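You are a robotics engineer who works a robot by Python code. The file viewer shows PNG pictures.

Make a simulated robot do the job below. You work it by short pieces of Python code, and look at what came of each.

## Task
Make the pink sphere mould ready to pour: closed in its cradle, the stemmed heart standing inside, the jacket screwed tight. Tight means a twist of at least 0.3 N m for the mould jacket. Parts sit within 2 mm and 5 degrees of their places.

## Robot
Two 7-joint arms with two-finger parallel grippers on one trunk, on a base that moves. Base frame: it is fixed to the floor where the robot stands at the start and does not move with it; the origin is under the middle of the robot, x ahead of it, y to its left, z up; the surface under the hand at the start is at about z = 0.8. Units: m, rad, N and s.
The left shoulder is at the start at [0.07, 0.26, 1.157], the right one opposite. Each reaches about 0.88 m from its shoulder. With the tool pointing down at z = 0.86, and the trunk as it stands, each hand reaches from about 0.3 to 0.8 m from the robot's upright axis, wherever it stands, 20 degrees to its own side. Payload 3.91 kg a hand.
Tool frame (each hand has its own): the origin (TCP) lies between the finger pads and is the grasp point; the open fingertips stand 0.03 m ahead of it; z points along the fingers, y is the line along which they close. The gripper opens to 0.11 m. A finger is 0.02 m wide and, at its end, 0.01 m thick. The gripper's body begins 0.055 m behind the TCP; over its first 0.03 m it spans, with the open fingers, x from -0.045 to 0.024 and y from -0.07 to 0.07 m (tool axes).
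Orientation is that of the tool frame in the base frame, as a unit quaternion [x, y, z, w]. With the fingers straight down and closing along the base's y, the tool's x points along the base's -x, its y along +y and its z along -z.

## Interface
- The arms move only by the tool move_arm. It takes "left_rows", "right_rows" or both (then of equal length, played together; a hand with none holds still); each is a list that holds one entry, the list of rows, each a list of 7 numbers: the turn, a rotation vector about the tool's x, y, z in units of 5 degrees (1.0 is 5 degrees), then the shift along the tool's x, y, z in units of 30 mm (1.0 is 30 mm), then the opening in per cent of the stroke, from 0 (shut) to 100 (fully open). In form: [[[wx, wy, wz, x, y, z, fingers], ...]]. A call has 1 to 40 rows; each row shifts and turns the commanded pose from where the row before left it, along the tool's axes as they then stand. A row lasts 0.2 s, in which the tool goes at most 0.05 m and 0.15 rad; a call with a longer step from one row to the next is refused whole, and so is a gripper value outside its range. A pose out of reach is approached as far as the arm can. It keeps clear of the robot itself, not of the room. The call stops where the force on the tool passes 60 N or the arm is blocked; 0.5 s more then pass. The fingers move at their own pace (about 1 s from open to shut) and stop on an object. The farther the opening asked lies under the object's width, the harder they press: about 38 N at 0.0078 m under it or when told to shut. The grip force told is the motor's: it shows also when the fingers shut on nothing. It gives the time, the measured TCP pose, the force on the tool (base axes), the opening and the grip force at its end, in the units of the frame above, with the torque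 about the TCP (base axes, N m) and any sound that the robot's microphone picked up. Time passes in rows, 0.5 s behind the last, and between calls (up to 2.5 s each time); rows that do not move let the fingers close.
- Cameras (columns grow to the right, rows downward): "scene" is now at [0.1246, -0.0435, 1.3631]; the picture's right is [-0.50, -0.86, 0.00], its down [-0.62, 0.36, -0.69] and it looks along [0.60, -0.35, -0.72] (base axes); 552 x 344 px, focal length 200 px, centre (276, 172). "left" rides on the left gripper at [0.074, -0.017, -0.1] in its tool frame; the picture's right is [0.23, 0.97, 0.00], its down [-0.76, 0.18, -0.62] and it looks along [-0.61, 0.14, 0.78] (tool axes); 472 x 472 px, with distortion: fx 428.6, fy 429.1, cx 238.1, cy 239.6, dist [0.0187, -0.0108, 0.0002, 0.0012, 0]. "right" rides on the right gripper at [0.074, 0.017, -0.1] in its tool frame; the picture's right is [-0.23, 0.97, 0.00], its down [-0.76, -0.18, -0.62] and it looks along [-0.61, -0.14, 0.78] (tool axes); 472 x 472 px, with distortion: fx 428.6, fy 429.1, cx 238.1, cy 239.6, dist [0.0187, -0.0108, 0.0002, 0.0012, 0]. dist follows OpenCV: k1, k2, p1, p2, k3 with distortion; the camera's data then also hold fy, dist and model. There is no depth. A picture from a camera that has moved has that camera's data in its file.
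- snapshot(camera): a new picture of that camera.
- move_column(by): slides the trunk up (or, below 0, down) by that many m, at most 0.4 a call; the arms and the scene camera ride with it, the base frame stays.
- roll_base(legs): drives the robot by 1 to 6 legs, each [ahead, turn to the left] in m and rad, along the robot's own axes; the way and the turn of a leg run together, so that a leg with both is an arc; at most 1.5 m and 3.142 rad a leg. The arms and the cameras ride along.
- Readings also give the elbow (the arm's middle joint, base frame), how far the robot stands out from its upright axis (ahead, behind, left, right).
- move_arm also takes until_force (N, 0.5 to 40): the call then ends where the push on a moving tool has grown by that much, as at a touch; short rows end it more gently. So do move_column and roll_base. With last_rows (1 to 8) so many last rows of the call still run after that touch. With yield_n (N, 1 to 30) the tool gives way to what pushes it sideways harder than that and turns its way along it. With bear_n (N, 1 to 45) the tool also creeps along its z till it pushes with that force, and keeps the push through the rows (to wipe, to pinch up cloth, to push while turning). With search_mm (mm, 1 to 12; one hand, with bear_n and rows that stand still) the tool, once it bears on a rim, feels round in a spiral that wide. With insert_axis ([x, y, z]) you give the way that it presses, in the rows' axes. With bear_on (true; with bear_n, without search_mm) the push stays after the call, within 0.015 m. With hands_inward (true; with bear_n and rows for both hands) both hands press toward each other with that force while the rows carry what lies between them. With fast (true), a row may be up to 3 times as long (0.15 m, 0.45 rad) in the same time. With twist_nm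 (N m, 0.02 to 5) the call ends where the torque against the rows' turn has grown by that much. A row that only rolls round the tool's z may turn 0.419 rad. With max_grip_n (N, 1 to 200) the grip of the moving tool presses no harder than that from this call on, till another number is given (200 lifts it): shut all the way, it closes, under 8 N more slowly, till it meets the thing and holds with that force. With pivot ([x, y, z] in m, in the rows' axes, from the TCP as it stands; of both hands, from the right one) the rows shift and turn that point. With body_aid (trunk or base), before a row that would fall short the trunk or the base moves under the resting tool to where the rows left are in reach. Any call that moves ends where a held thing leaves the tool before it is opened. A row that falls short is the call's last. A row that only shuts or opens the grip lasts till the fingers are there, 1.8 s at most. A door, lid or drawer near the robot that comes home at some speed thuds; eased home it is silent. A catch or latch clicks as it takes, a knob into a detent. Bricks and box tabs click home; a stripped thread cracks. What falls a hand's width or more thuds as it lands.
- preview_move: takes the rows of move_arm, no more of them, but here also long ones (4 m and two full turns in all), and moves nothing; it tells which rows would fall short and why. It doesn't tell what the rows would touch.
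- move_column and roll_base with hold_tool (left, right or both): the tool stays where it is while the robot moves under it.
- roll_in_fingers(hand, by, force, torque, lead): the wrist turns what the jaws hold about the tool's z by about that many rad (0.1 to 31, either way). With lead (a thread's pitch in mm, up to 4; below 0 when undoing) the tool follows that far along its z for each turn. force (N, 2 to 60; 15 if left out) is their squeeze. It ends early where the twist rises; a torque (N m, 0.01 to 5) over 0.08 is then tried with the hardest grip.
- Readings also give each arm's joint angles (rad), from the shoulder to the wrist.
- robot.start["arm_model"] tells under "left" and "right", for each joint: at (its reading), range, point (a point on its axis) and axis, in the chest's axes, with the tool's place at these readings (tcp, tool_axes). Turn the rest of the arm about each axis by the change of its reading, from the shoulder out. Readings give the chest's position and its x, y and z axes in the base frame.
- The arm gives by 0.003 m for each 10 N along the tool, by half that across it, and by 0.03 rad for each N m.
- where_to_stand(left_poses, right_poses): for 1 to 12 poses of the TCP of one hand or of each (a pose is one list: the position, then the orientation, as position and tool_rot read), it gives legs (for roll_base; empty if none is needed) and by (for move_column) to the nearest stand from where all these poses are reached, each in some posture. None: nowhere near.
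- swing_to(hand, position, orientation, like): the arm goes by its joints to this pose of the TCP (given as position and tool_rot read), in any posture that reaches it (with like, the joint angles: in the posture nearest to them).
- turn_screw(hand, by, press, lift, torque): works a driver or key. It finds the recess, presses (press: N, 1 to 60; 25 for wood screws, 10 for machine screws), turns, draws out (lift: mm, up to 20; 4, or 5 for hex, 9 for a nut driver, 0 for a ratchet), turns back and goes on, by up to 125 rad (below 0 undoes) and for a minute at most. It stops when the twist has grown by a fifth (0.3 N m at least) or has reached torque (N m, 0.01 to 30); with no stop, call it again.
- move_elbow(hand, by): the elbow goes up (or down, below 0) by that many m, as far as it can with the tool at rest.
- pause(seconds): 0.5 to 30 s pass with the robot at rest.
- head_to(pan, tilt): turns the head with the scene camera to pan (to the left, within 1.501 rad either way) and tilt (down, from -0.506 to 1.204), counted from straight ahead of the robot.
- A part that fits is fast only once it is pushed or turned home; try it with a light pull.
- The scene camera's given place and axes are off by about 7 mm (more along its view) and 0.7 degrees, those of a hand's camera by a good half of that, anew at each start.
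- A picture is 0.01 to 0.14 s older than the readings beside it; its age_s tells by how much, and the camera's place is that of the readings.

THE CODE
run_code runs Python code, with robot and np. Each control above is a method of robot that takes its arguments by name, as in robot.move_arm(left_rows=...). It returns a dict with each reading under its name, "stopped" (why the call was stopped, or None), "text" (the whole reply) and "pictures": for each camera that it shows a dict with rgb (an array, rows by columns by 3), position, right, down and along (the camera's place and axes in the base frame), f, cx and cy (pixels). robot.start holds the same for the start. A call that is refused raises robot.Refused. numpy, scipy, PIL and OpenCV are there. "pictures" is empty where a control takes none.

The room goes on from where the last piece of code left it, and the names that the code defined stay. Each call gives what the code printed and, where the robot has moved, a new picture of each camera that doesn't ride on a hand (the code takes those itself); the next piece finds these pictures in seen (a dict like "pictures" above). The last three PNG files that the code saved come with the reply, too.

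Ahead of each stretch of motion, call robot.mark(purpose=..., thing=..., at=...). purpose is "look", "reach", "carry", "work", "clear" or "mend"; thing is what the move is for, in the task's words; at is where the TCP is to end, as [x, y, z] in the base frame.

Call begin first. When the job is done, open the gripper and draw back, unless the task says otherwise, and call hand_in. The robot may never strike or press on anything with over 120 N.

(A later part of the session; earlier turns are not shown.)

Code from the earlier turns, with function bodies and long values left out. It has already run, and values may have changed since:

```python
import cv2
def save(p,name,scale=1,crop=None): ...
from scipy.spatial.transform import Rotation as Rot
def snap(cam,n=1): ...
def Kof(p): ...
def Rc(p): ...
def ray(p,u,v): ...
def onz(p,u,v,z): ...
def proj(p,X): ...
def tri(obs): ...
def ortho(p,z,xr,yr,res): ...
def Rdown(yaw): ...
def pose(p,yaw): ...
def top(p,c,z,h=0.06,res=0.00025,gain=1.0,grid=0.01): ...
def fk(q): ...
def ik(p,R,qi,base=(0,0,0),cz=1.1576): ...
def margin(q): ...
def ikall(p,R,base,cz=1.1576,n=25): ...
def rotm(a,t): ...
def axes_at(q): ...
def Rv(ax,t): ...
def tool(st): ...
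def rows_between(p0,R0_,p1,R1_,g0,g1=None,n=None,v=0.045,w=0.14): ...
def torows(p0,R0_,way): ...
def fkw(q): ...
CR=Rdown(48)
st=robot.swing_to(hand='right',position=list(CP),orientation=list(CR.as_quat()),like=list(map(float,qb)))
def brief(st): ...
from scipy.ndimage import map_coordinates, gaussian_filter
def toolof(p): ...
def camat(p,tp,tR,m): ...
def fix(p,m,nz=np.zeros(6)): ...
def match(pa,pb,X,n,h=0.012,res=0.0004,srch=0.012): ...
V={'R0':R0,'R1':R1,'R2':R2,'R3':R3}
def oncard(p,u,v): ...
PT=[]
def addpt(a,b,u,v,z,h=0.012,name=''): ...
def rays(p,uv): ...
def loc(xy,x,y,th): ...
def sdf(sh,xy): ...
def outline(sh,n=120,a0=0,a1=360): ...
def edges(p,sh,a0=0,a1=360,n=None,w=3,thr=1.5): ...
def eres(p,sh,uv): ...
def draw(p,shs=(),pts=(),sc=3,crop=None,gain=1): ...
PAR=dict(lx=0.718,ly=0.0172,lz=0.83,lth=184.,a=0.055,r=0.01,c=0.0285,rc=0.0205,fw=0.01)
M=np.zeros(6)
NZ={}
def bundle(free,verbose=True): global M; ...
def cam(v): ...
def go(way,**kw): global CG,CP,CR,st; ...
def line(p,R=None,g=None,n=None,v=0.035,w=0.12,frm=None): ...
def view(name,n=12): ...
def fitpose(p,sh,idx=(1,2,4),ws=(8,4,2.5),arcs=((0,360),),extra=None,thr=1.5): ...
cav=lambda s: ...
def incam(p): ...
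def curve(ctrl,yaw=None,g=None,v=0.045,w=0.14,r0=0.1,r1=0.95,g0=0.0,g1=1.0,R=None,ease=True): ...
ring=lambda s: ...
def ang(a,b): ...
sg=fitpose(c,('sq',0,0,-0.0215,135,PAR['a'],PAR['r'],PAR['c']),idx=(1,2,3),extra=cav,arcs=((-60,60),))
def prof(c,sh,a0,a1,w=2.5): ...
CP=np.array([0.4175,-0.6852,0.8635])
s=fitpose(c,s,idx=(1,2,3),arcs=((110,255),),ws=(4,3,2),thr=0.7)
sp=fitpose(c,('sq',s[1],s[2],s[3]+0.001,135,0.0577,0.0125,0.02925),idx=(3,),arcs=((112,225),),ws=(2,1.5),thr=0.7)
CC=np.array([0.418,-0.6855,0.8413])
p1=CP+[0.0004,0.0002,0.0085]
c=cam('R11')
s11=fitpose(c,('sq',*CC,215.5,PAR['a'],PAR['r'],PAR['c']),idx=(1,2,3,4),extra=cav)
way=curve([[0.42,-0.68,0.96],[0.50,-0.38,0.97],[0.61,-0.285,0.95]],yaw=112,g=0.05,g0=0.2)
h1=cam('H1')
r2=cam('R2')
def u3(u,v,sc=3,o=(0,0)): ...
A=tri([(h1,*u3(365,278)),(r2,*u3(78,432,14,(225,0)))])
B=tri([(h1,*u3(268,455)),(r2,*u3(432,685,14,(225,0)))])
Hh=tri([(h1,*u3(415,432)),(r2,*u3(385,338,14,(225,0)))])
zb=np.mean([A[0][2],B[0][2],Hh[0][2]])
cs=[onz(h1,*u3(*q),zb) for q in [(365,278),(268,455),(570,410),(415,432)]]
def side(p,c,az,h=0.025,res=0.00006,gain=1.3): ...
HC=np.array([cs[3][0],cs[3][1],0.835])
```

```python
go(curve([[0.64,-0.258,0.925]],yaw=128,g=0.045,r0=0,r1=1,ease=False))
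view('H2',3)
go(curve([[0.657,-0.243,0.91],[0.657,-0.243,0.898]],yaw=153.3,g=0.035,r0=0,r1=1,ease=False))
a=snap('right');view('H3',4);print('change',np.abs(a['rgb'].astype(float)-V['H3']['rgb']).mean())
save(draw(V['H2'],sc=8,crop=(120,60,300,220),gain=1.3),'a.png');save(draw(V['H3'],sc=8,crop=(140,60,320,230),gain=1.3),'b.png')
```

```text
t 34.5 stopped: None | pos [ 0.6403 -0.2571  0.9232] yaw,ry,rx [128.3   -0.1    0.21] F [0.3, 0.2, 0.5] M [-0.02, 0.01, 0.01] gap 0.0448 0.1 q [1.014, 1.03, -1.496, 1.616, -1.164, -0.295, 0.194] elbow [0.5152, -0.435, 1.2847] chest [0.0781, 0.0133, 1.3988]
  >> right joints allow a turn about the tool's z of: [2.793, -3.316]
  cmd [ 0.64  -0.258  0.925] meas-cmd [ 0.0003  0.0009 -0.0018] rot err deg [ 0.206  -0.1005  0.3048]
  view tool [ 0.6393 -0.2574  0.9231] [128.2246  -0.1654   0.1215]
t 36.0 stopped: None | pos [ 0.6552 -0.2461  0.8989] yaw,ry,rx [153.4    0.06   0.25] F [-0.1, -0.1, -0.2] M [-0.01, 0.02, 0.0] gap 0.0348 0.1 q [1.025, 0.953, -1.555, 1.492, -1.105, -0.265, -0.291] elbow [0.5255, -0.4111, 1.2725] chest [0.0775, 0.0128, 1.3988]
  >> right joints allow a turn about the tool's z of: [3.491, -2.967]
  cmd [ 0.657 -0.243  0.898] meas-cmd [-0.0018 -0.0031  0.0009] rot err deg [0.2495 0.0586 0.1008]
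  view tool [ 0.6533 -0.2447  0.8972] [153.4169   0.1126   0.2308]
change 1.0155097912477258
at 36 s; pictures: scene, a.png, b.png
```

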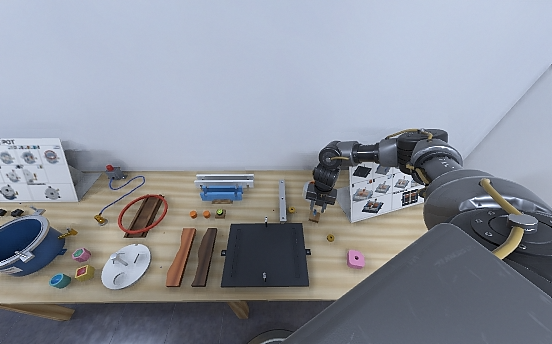

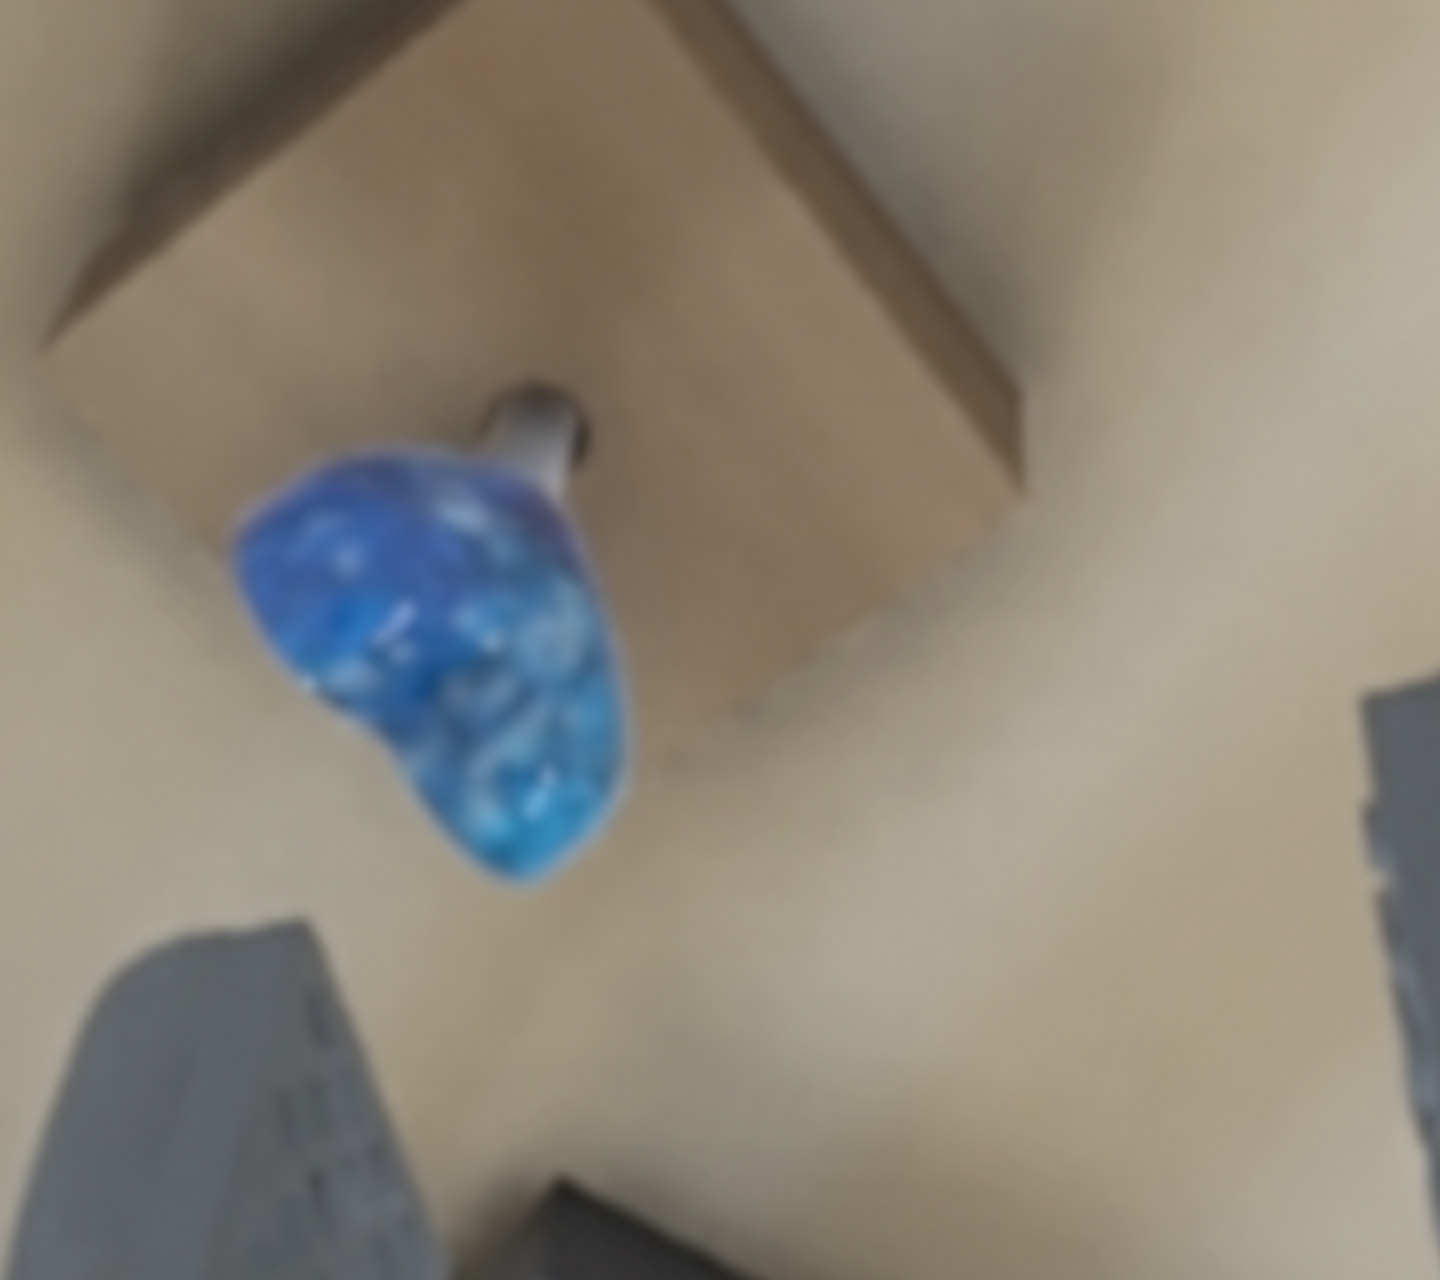

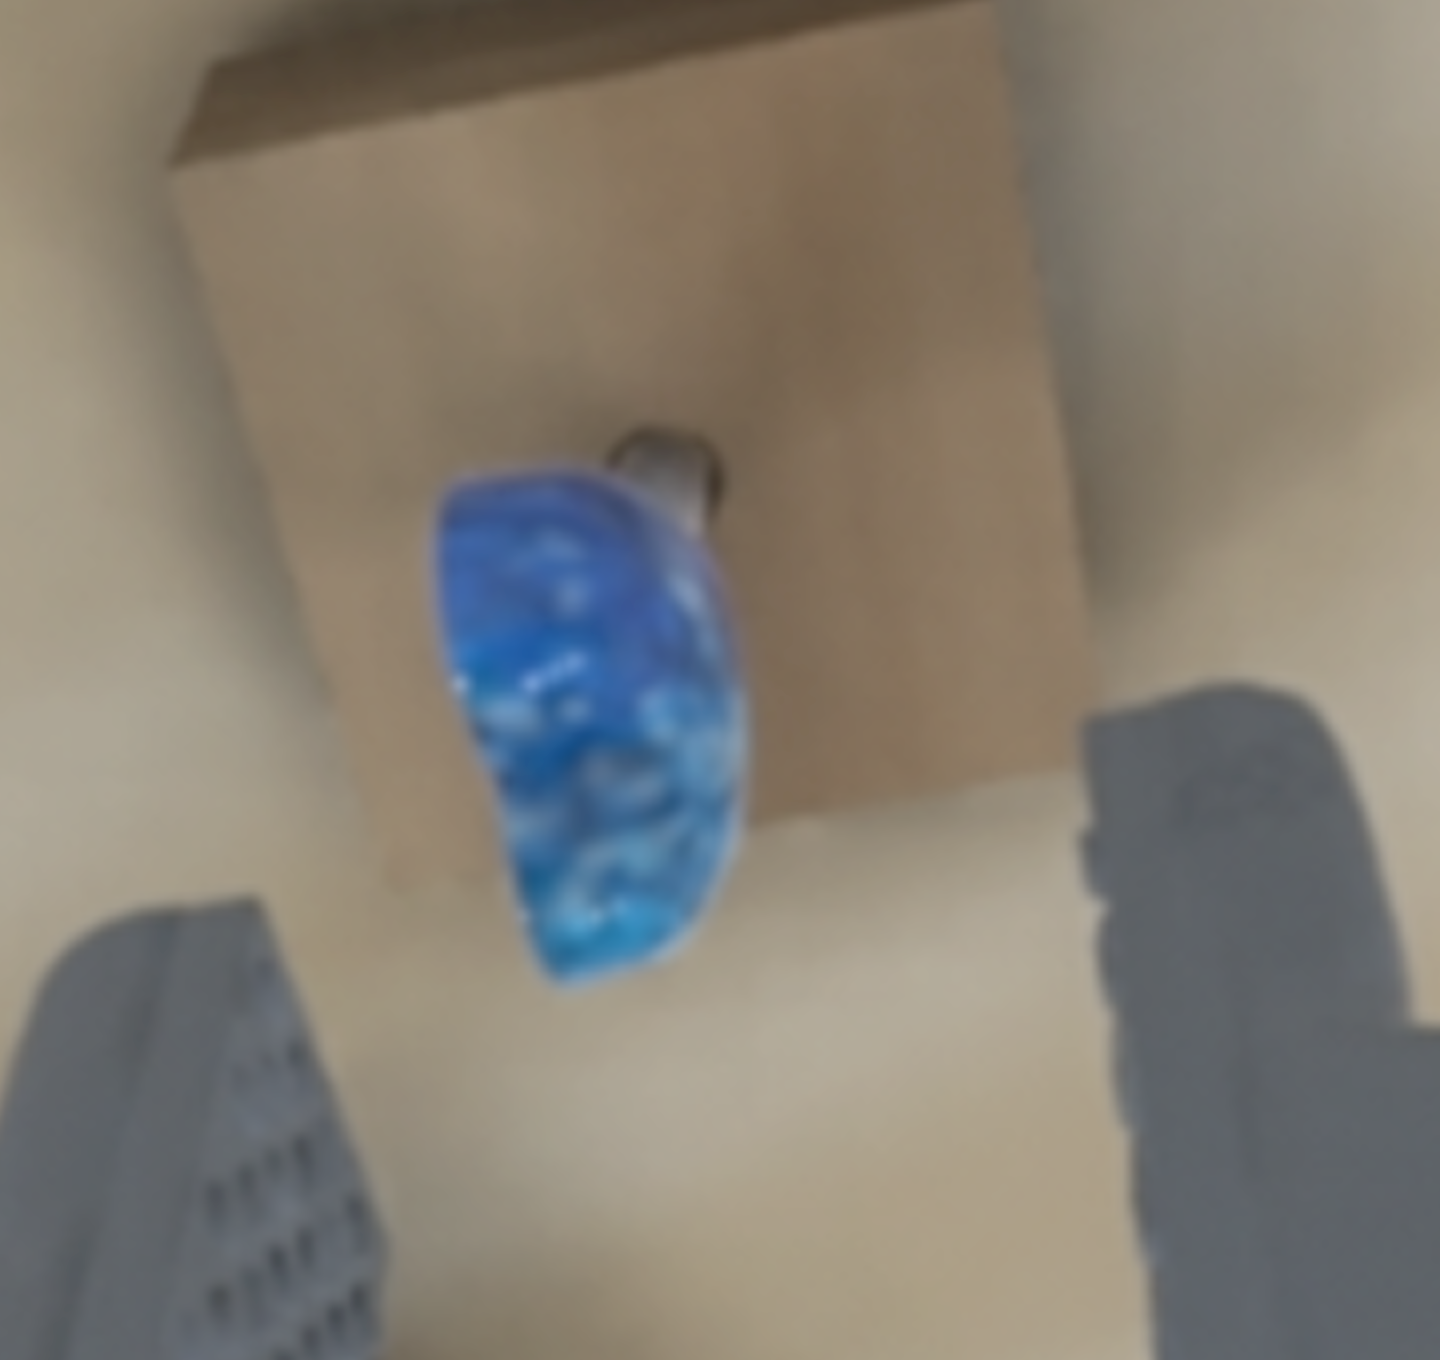

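```python
U1=lambda u,v:np.array(u3(u,v,10,(85,75)));U2=lambda u,v:np.array(u3(u,v,8,(120,60)));U3=lambda u,v:np.array(u3(u,v,8,(140,60)))
PT.append(('blkhole',np.array([0.657,-0.243,0.818]),[('H1',U1(533,697)),('H2',U2(539,432)),('H3',U3(666,478))]))
PT.append(('blkB',np.array([0.6857,-0.2337,0.818]),[('H1',U1(28,745)),('H2',U2(35,362)),('H3',U3(168,168)),('R2',np.array(u3(432,685,14,(225,0))))]))
PT.append(('blkC',np.array([0.6283,-0.2523,0.818]),[('H1',U1(1052,622)),('H2',U2(1026,500)),('H3',U3(1113,765))]))
bundle(list(PAR),False);print(M,[p[1] for p in PT[-3:]],[NZ[k] for k in ('H1','H2','H3')])
h1,h2,h3=cam('H1'),cam('H2'),cam('H3')
HB=PT[-3][1];e=np.array([np.cos(np.radians(-26.7)),np.sin(np.radians(-26.7)),0]);nrm=np.cross([0,0,1],e)
for a,b,c_ in [((255,905),(348,558),(570,595)),((345,972),(402,652),(575,707)),((500,905),(550,630),(705,735)),((440,995),(483,690),(620,770)),((375,812),(465,515),(685,595))]:
    X,r=tri([(h1,*U1(*a)),(h2,*U2(*b)),(h3,*U3(*c_))]);print(((X-HB)@e*1000).round(1),((X-HB)@nrm*1000).round(1),X[2].round(4),r)
def bluemask(p):
    im=p['rgb'].astype(float);return (im[...,2]-im[...,0])
g=np.mgrid[-0.018:0.018:0.0004,-0.01:0.01:0.0004,0.822:0.868:0.0004];ok=np.ones(g.shape[1:],bool)
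for p in (h2,h3):
  for s1 in (1,-1):
    for s2 in (1,-1):
        P=np.array([HB[0],HB[1],0])+s1*g[0].reshape(-1,1)*e+s2*g[1].reshape(-1,1)*nrm+g[2].reshape(-1,1)*[0,0,1]
        c_=(P-p['position'])@Rc(p).T;uv=c_[:,:2]/c_[:,2:]*429+[238.1,239.6]
        ok&=(map_coordinates(bluemask(p),[uv[:,1],uv[:,0]],order=1)>22).reshape(ok.shape)
for k in range(0,ok.shape[2],5): print(round(g[2][0,0,k],4),'w',ok[:,:,k].any(1).sum()*0.4,'t',ok[:,:,k].sum(1).max()*0.4)
tp,tR=toolof(V['H3']);print('hole - tool',HB-(tp+NZ['H3'][:3]))
save(np.hstack([top(h2,HB,0.85,h=0.025,res=0.00008,grid=0.005),top(h3,HB,0.85,h=0.025,res=0.00008,grid=0.005)]),'a.png')
```

```text
[ 0.0016  0.0025  0.0007 -0.0069 -0.0005 -0.0029] [array([ 0.6574, -0.2433,  0.8179]), array([ 0.6865, -0.2347,  0.8179]), array([ 0.6281, -0.2521,  0.8178])] [array([-0.0002, -0.0003, -0.0001, -0.0002, -0.    ,  0.0003]), array([ 0.0002,  0.0002, -0.    ,  0.0001,  0.0001, -0.0004]), array([ 0.    ,  0.0003,  0.0002,  0.0002, -0.0001,  0.0001])]
9.0 1.4 0.8504 [array([-0.1, -0.5]), array([-0.2,  0.5]), array([0. , 0.2])]
3.3 2.8 0.85 [array([-0.1, -0.1]), array([ 0.1, -0.2]), array([-0.2,  0.3])]
-2.2 -2.1 0.8445 [array([0.2, 0.1]), array([-0.3, -0.3]), array([0.1, 0.2])]
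-1.4 1.9 0.8483 [array([ 0.1, -0.7]), array([-0.6, -0. ]), array([-0.1,  0.9])]
5.6 -3.1 0.8447 [array([0.2, 0.5]), array([-0., -0.]), array([ 0.3, -0.7])]
0.822 w 0.0 t 0.0
0.824 w 0.4 t 0.4
0.826 w 3.6 t 2.0
0.828 w 6.0 t 2.8000000000000003
0.83 w 8.4 t 3.6
0.832 w 10.8 t 5.2
0.834 w 13.200000000000001 t 6.0
0.836 w 15.600000000000001 t 6.800000000000001
0.838 w 18.0 t 6.800000000000001
0.84 w 19.6 t 7.6000000000000005
0.842 w 21.200000000000003 t 8.4
0.844 w 22.0 t 8.4
0.846 w 21.200000000000003 t 9.200000000000001
0.848 w 19.6 t 9.200000000000001
0.85 w 18.0 t 9.200000000000001
0.852 w 16.400000000000002 t 8.4
0.854 w 14.8 t 8.4
0.856 w 13.200000000000001 t 8.4
0.858 w 11.600000000000001 t 8.4
0.86 w 9.200000000000001 t 7.6000000000000005
0.862 w 7.6000000000000005 t 6.0
0.864 w 5.2 t 3.6
0.866 w 2.8000000000000003 t 2.0
0.868 w 1.2000000000000002 t 0.4
hole - tool [ 0.0041  0.001  -0.0795]
at 36 s; pictures: a.png
```

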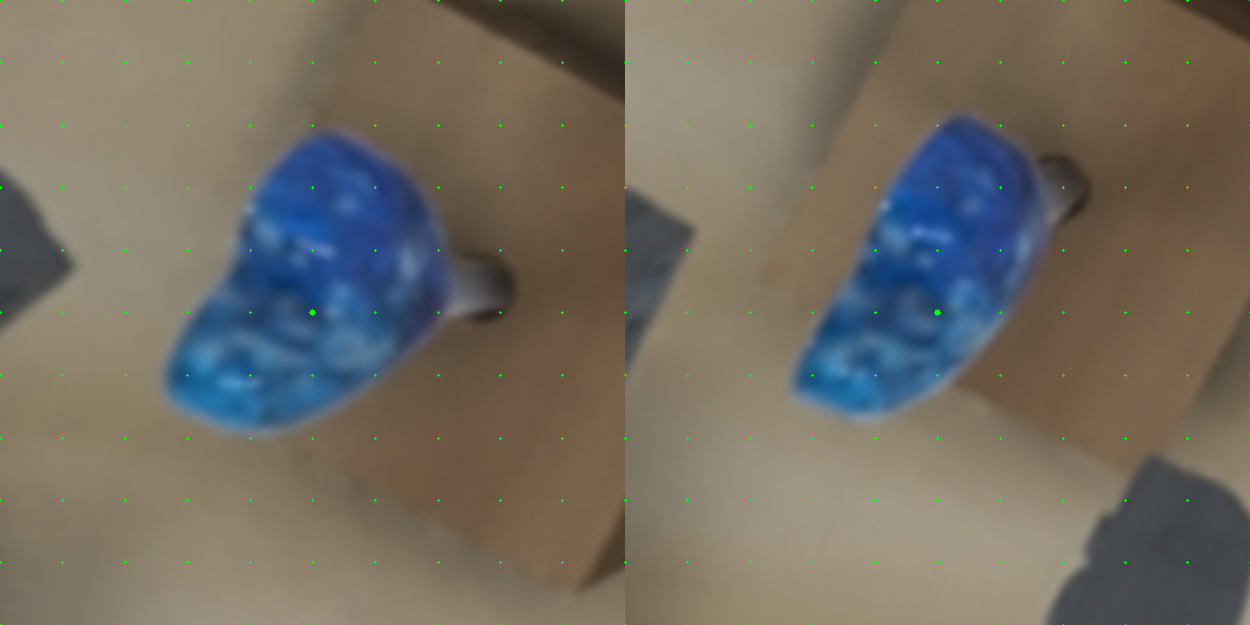

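```python
CP=np.array([0.654,-0.2445,0.8975])
robot.mark(purpose='reach',thing='stemmed heart',at=[0.6575,-0.243,0.8685])
go(curve([[0.6575,-0.243,0.885],[0.6575,-0.243,0.8685]],g=0.028,v=0.015,ease=False))
view('H4',3);c=incam(V['H4'])
sb=fitpose(c,('sq',0,0,-0.0506,45,0.043,0.0005,0.05),idx=(1,2,3,4,5),arcs=((125,235),(-25,25)),ws=(8,4,2),thr=0.7)
save(draw(c,[sb],[proj(c,[0,0,z])[0] for z in np.arange(-0.05,-0.015,0.005)],sc=7,crop=(140,70,330,270),gain=1.3),'a.png')
```

```text
t 37.0 stopped: None | pos [ 0.659  -0.2418  0.8694] yaw,ry,rx [153.4    0.09   0.14] F [-0.1, 0.3, 0.2] M [0.01, -0.01, 0.03] gap 0.0285 0.0 q [0.981, 0.902, -1.566, 1.391, -1.04, -0.26, -0.346] elbow [0.5287, -0.3961, 1.2569] chest [0.0777, 0.0129, 1.3988]
  >> right joints allow a turn about the tool's z of: [3.665, -2.967]
  cmd [ 0.6575 -0.243   0.8685] meas-cmd [0.0015 0.0012 0.0009] rot err deg [0.138  0.0851 0.1008]
  view tool [ 0.6575 -0.2418  0.8686] [153.4292   0.236    0.2584]
fit [ 0.0983 -0.0221 -0.2501 43.4764  0.1003] n 35 med 0.11
at 37 s; pictures: scene, a.png
```

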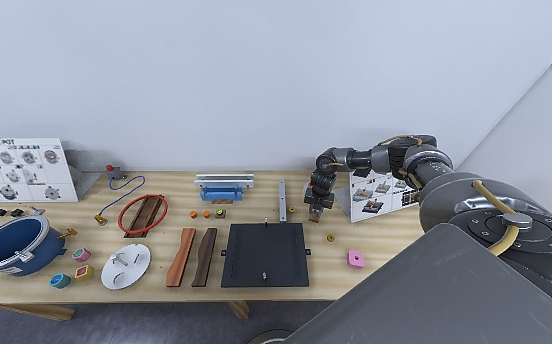

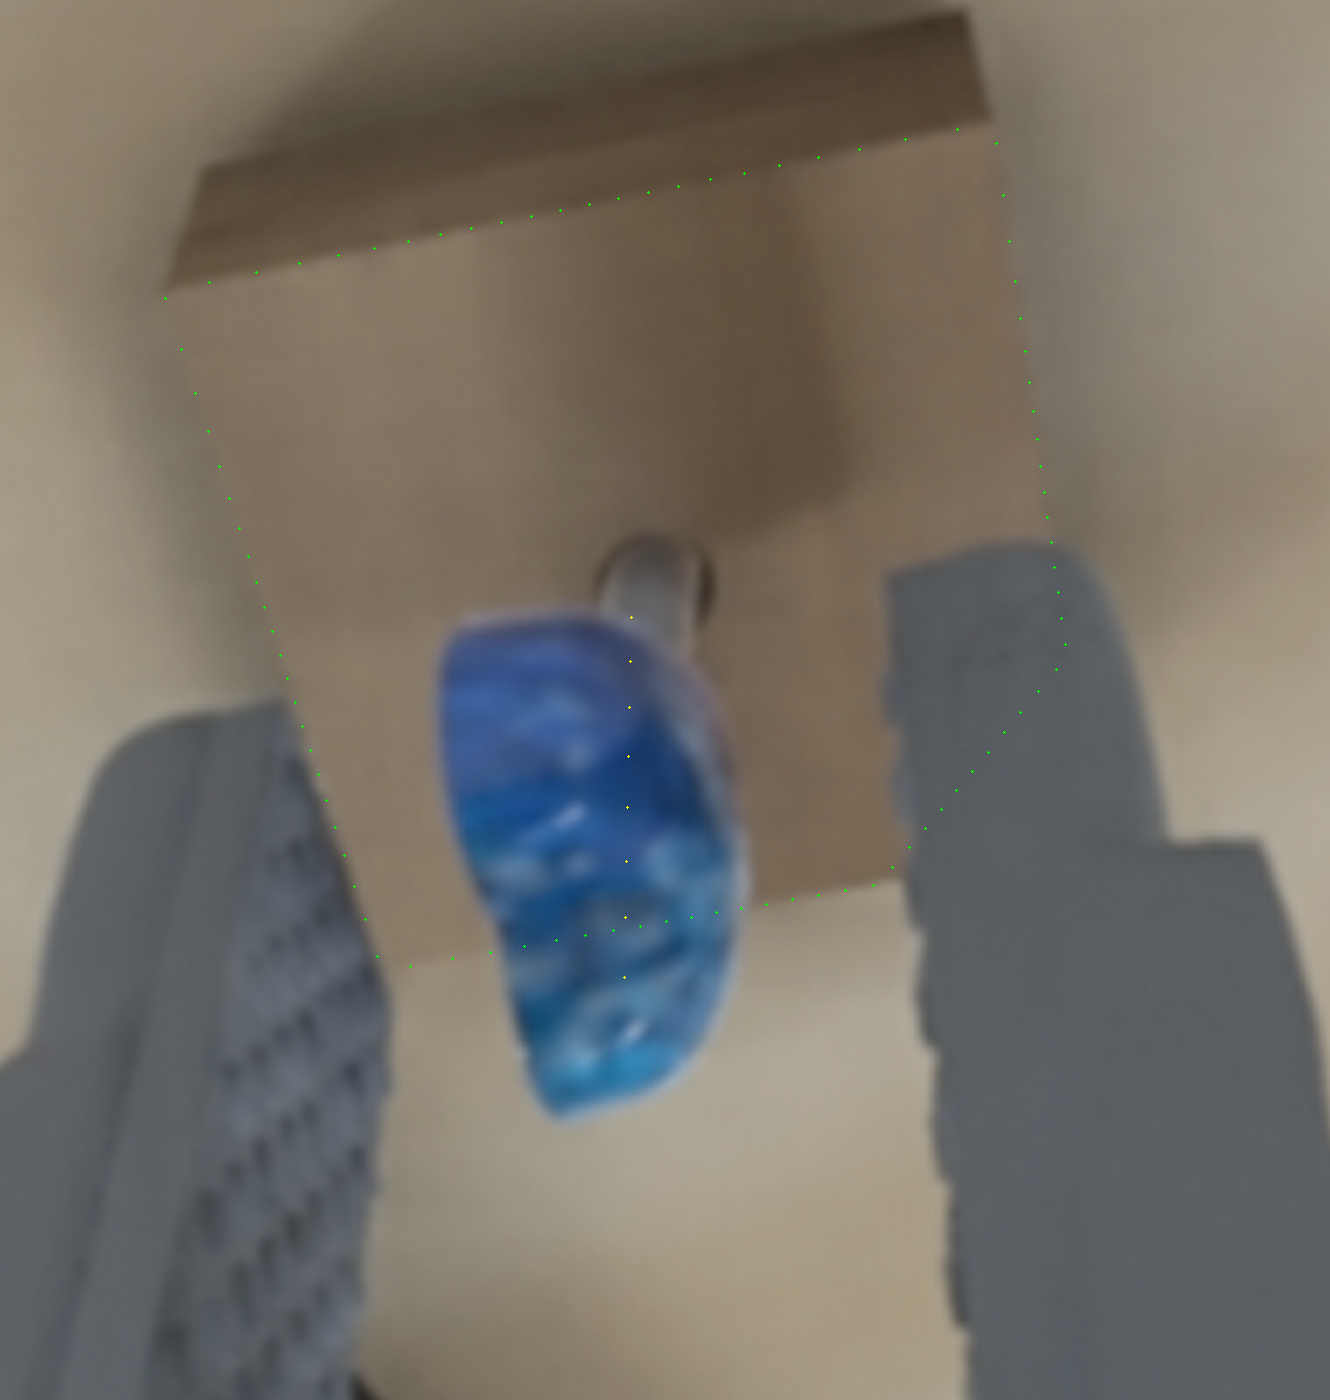

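```python
def yaw0(v): return (CR*Rdown(0).inv()).apply(v)
print(onz(c,*u3(656,588,7,(140,70)),-0.0506))
p1=CP+yaw0([-0.0006,0.001,0])
way=line(p1,g=0.02,n=1);way+=line(p1,g=0.0,n=1,frm=way[-1])
go(way,max_grip_n=20)
view('H5',3);c=incam(V['H5'])
save(draw(c,[],[proj(c,[0,0,z])[0] for z in np.arange(-0.05,-0.015,0.005)],sc=7,crop=(140,70,330,270),gain=1.3),'a.png')
```

```text
[-0.0011  0.0017 -0.0506]
t 38.2 stopped: None | pos [ 0.6598 -0.2434  0.87  ] yaw,ry,rx [153.29   0.2    0.16] F [0.2, 0.3, 1.0] M [-0.01, -0.01, 0.0] gap 0.0103 19.7 q [0.981, 0.906, -1.566, 1.393, -1.042, -0.258, -0.347] elbow [0.5265, -0.3982, 1.2551] chest [0.0777, 0.0129, 1.3988]
  >> right joints allow a turn about the tool's z of: [3.491, -2.967]
  cmd [ 0.6576 -0.2442  0.8685] meas-cmd [0.0022 0.0008 0.0015] rot err deg [ 0.1644  0.1965 -0.0107]
  view tool [ 0.6587 -0.2421  0.8692] [153.3692   0.1405   0.2151]
at 38 s; pictures: scene, a.png
```

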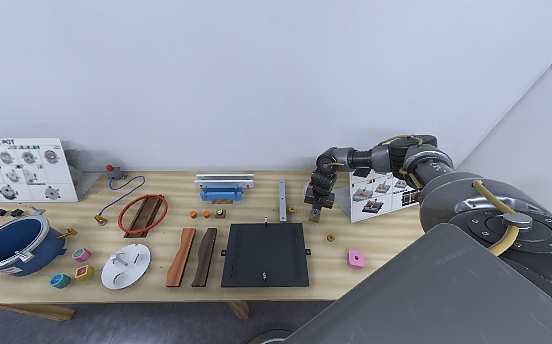

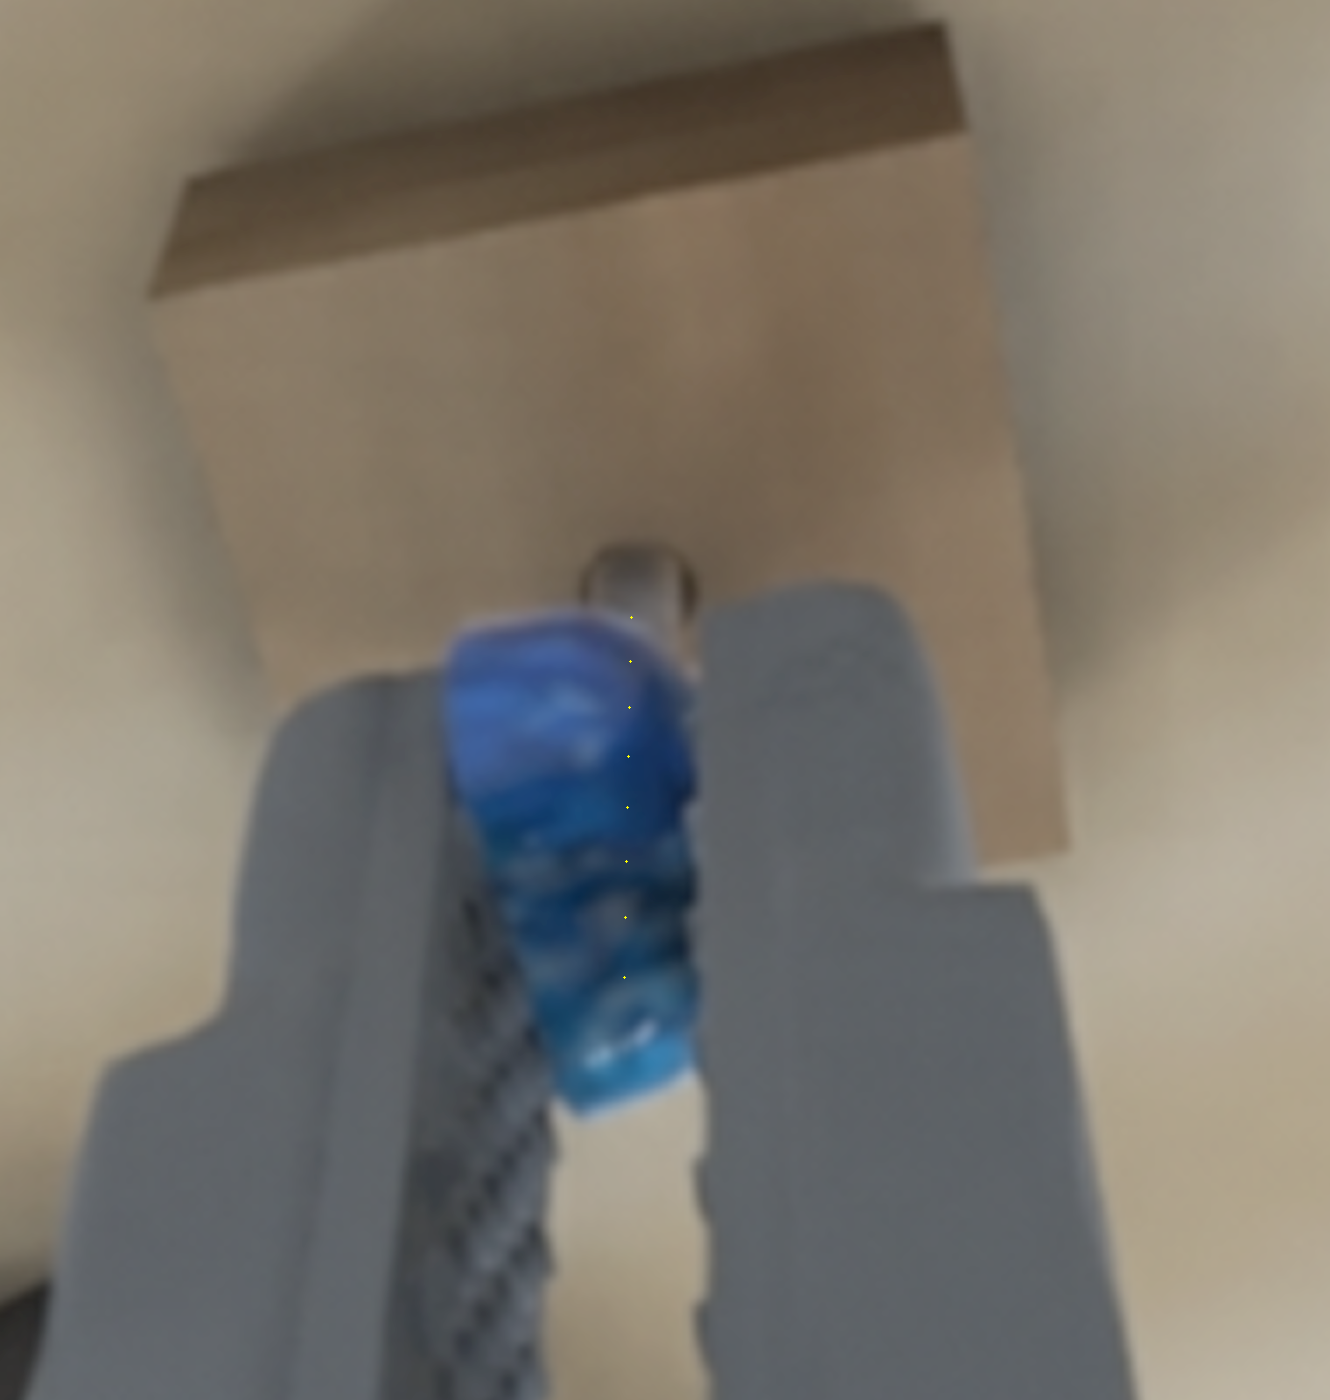

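```python
print(onz(c,*u3(641,597,7,(140,70)),-0.0511))
robot.mark(purpose='carry',thing='stemmed heart',at=[0.418,-0.6855,0.872])
CP=np.array([0.6588,-0.2432,0.8693])
go(line(CP+[0,0,0.03],n=4))
view('H6',3);c=incam(V['H6'])
save(draw(c,[],[proj(c,[0,0,z])[0] for z in np.arange(-0.07,-0.015,0.005)],sc=7,crop=(140,50,330,250),gain=1.3),'a.png')
```

```text
[-0.0005  0.0007 -0.0511]
t 39.4 stopped: None | pos [ 0.6611 -0.244   0.8989] yaw,ry,rx [153.4    0.09   0.14] F [-0.1, 0.8, -0.2] M [0.01, -0.01, -0.04] gap 0.0103 19.7 q [1.047, 0.946, -1.585, 1.477, -1.094, -0.251, -0.29] elbow [0.5308, -0.4059, 1.2755] chest [0.0777, 0.0129, 1.3988]
  >> right joints allow a turn about the tool's z of: [3.491, -2.967]
  cmd [ 0.6588 -0.2432  0.8993] meas-cmd [ 0.0023 -0.0008 -0.0004] rot err deg [0.138  0.0851 0.1008]
  view tool [ 0.658  -0.2432  0.8987] [153.396    0.1202   0.2882]
at 39 s; pictures: scene, a.png
```

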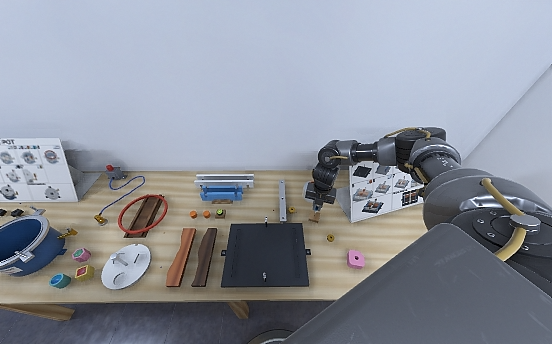

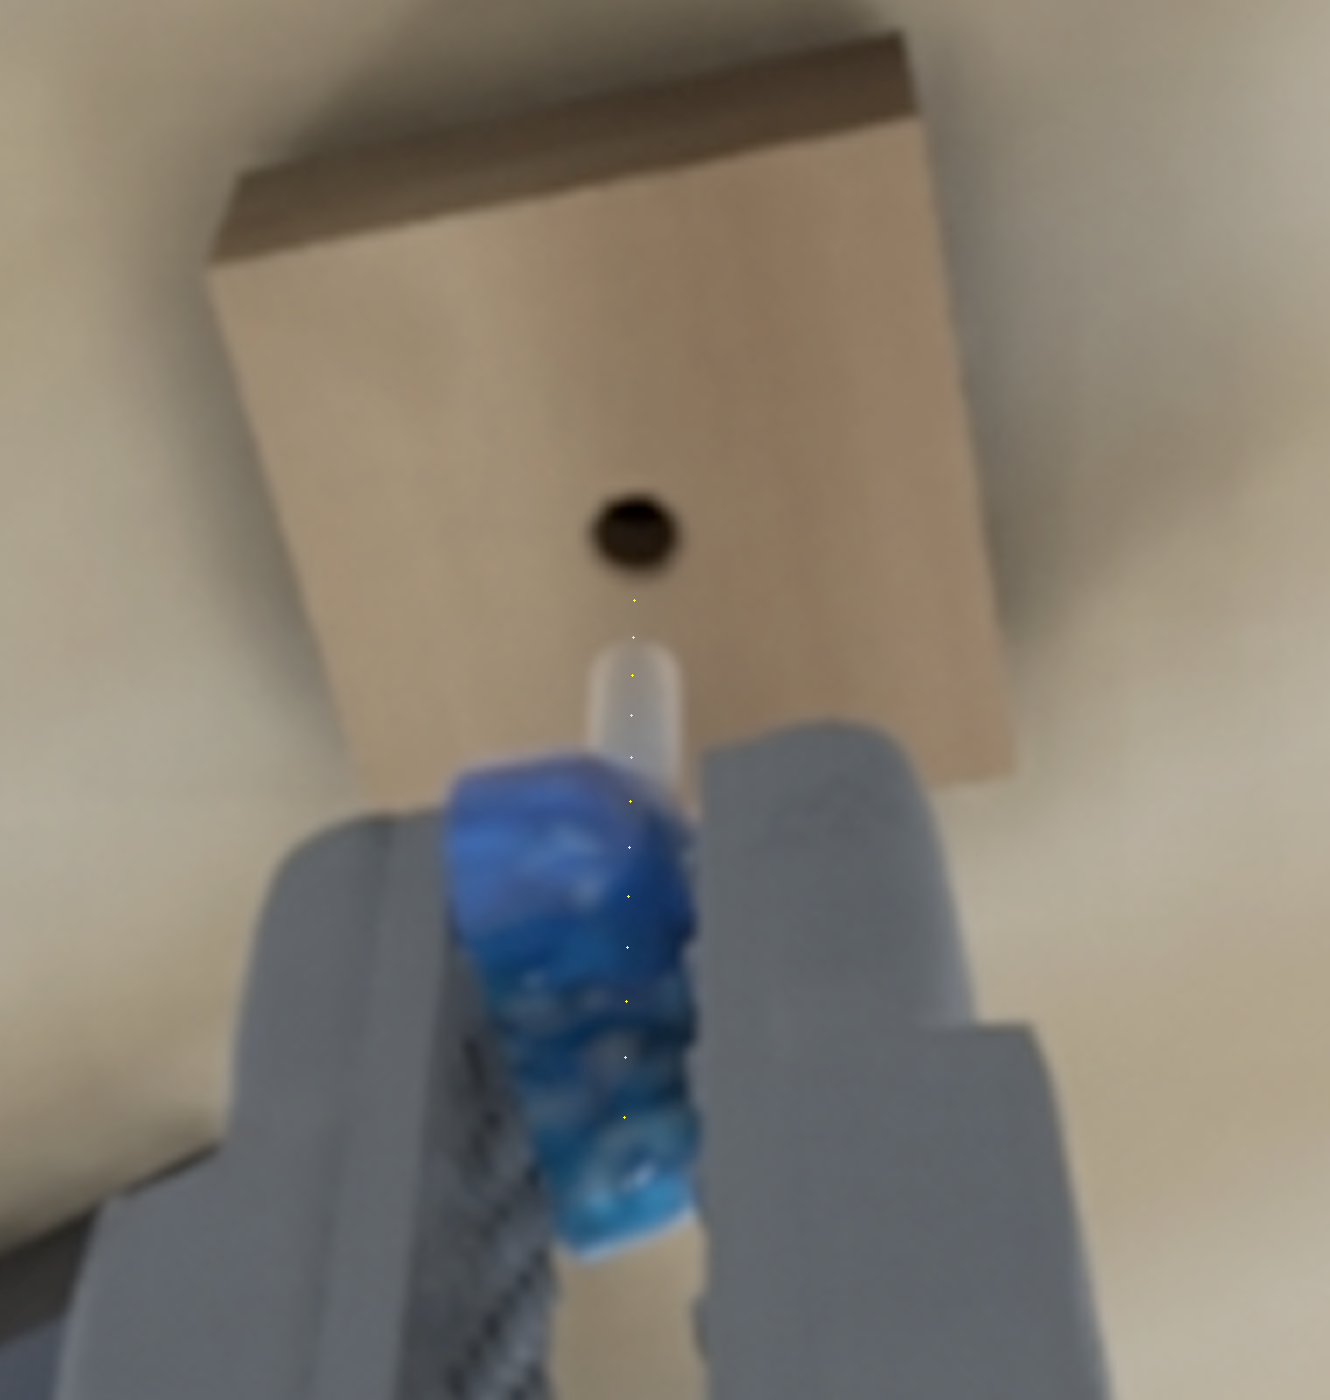

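```python
TIPH=np.array([-0.0008,0.0003,-0.058])
tgt=CC-Rot.from_euler('z',80.6,degrees=True).apply(TIPH);tgt[2]=0.895
way=curve([[0.64,-0.26,0.96],[0.50,-0.38,0.97],[tgt[0],tgt[1],0.98],[tgt[0],tgt[1],0.91],tgt],yaw=80.6,r0=0.03,r1=0.75)
print(np.array([w[0] for w in way])[-5:]);print(robot.preview_move(right_rows=[torows(CP,CR,way)])['text'])
go(way)
view('H7',3);c=incam(V['H7'])
def lowerfit(c,guess,arcs=((95,265),)):
    return fitpose(c,('sq',*guess,135,PAR['a'],PAR['r'],PAR['c']),idx=(1,2,3),arcs=arcs,extra=lambda s:[(('ci',s[1],s[2],s[3],PAR['rc']),a) for a in arcs],ws=(8,4,2.5),thr=0.7)
def rel(X): return (tool(st)[1]*Rdown(0).inv()).inv().apply(X-tool(st)[0])
print(rel(CC));sl=lowerfit(c,rel(CC),((70,295),))
save(draw(c,[sl,cav(sl)[0][0],('ci',sl[1],sl[2],sl[3]-0.0203,0.0037)],[proj(c,TIPH*[1,1,0]+[0,0,z])[0] for z in (-0.058,sl[3]-0.0203)],sc=6,crop=(130,40,330,250),gain=1.5),'a.png')
```

```text
[[ 0.4374 -0.6139  0.9741]
 [ 0.4266 -0.6541  0.9684]
 [ 0.4184 -0.6848  0.9454]
 [ 0.4184 -0.6848  0.9118]
 [ 0.4184 -0.6848  0.895 ]]
every row is in reach
t 43.1 stopped: None | pos [ 0.419  -0.6855  0.8945] yaw,ry,rx [80.92  0.15  0.17] F [0.2, -0.1, 1.2] M [0.05, -0.01, 0.0] gap 0.0103 19.6 q [0.691, 1.559, -2.217, 1.213, -0.051, 0.349, 0.497] elbow [0.3655, -0.5621, 1.3669] chest [0.0784, 0.013, 1.3992]
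  >> right joints allow a turn about the tool's z of: [2.443, -3.491]
  cmd [ 0.4184 -0.6848  0.895 ] meas-cmd [ 0.0006 -0.0007 -0.0005] rot err deg [0.1748 0.1482 0.3168]
  view tool [ 0.4199 -0.6829  0.8939] [80.7968  0.0894  0.0844]
[-0.0003  0.0008 -0.0532]
fit [-0.0023  0.0011 -0.0521] n 111 med 0.21
at 43 s; pictures: scene, a.png
```

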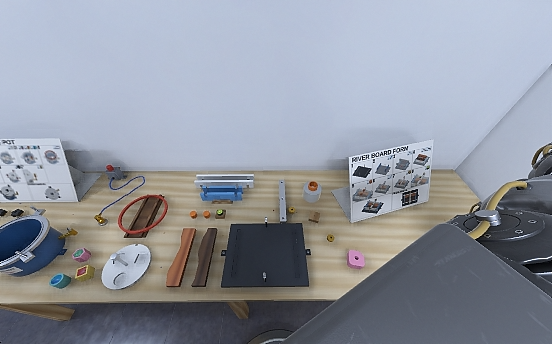

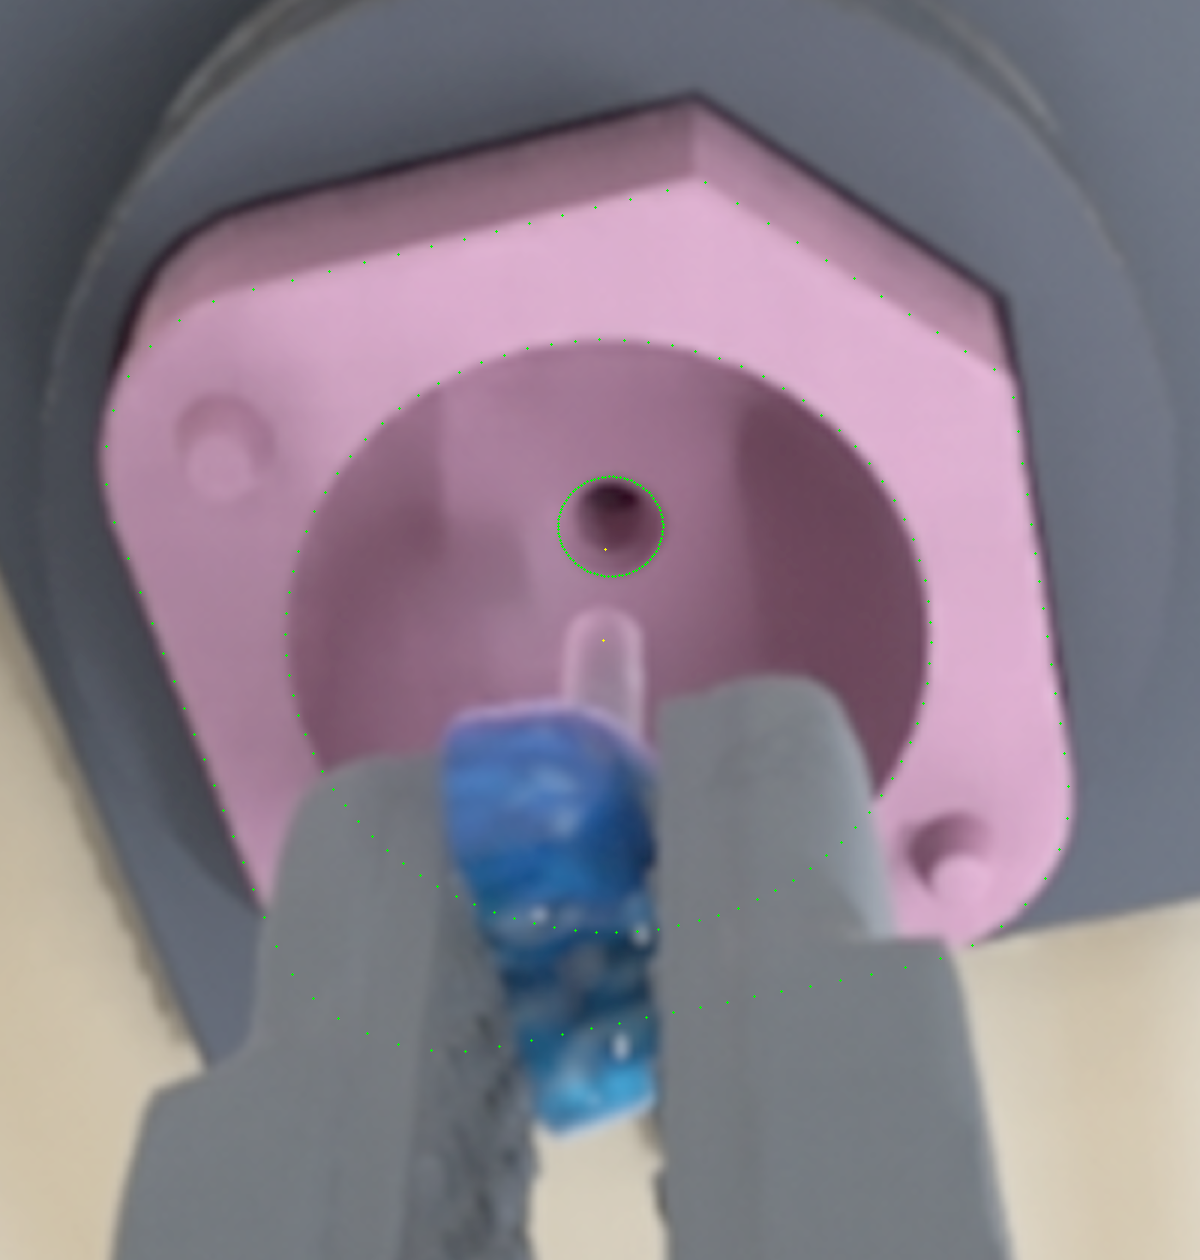

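```python
d=yaw0(np.array([sl[1],sl[2],0])-TIPH*[1,1,0])
way=line(CP+d+[0,0,-0.006],n=1);way+=line(CP+d+[0,0,-0.012],n=2,frm=way[-1])
go(way)
view('H8',3);c=incam(V['H8']);sl=lowerfit(c,[-0.0008,0.0003,-0.040],((80,285),))
save(draw(c,[sl,cav(sl)[0][0]],[proj(c,TIPH*[1,1,0]+[0,0,z])[0] for z in (-0.058,sl[3]-0.0203)],sc=6,crop=(130,40,330,250),gain=1.5),'a.png')
```

```text
t 44.2 stopped: None | pos [ 0.4194 -0.6864  0.884 ] yaw,ry,rx [80.92  0.07  0.09] F [-0.3, 0.2, 0.1] M [0.03, 0.02, 0.0] gap 0.0103 19.6 q [0.651, 1.518, -2.236, 1.173, 0.012, 0.358, 0.545] elbow [0.3717, -0.559, 1.3518] chest [0.0788, 0.0127, 1.3992]
  >> right joints allow a turn about the tool's z of: [2.443, -3.491]
  cmd [ 0.4174 -0.6861  0.883 ] meas-cmd [ 0.002  -0.0003  0.001 ] rot err deg [0.0874 0.0741 0.3168]
  view tool [ 0.4182 -0.6846  0.8831] [80.8421  0.0925  0.0516]
fit [-0.0002  0.0005 -0.0409] n 100 med 0.2
at 44 s; pictures: scene, a.png
```

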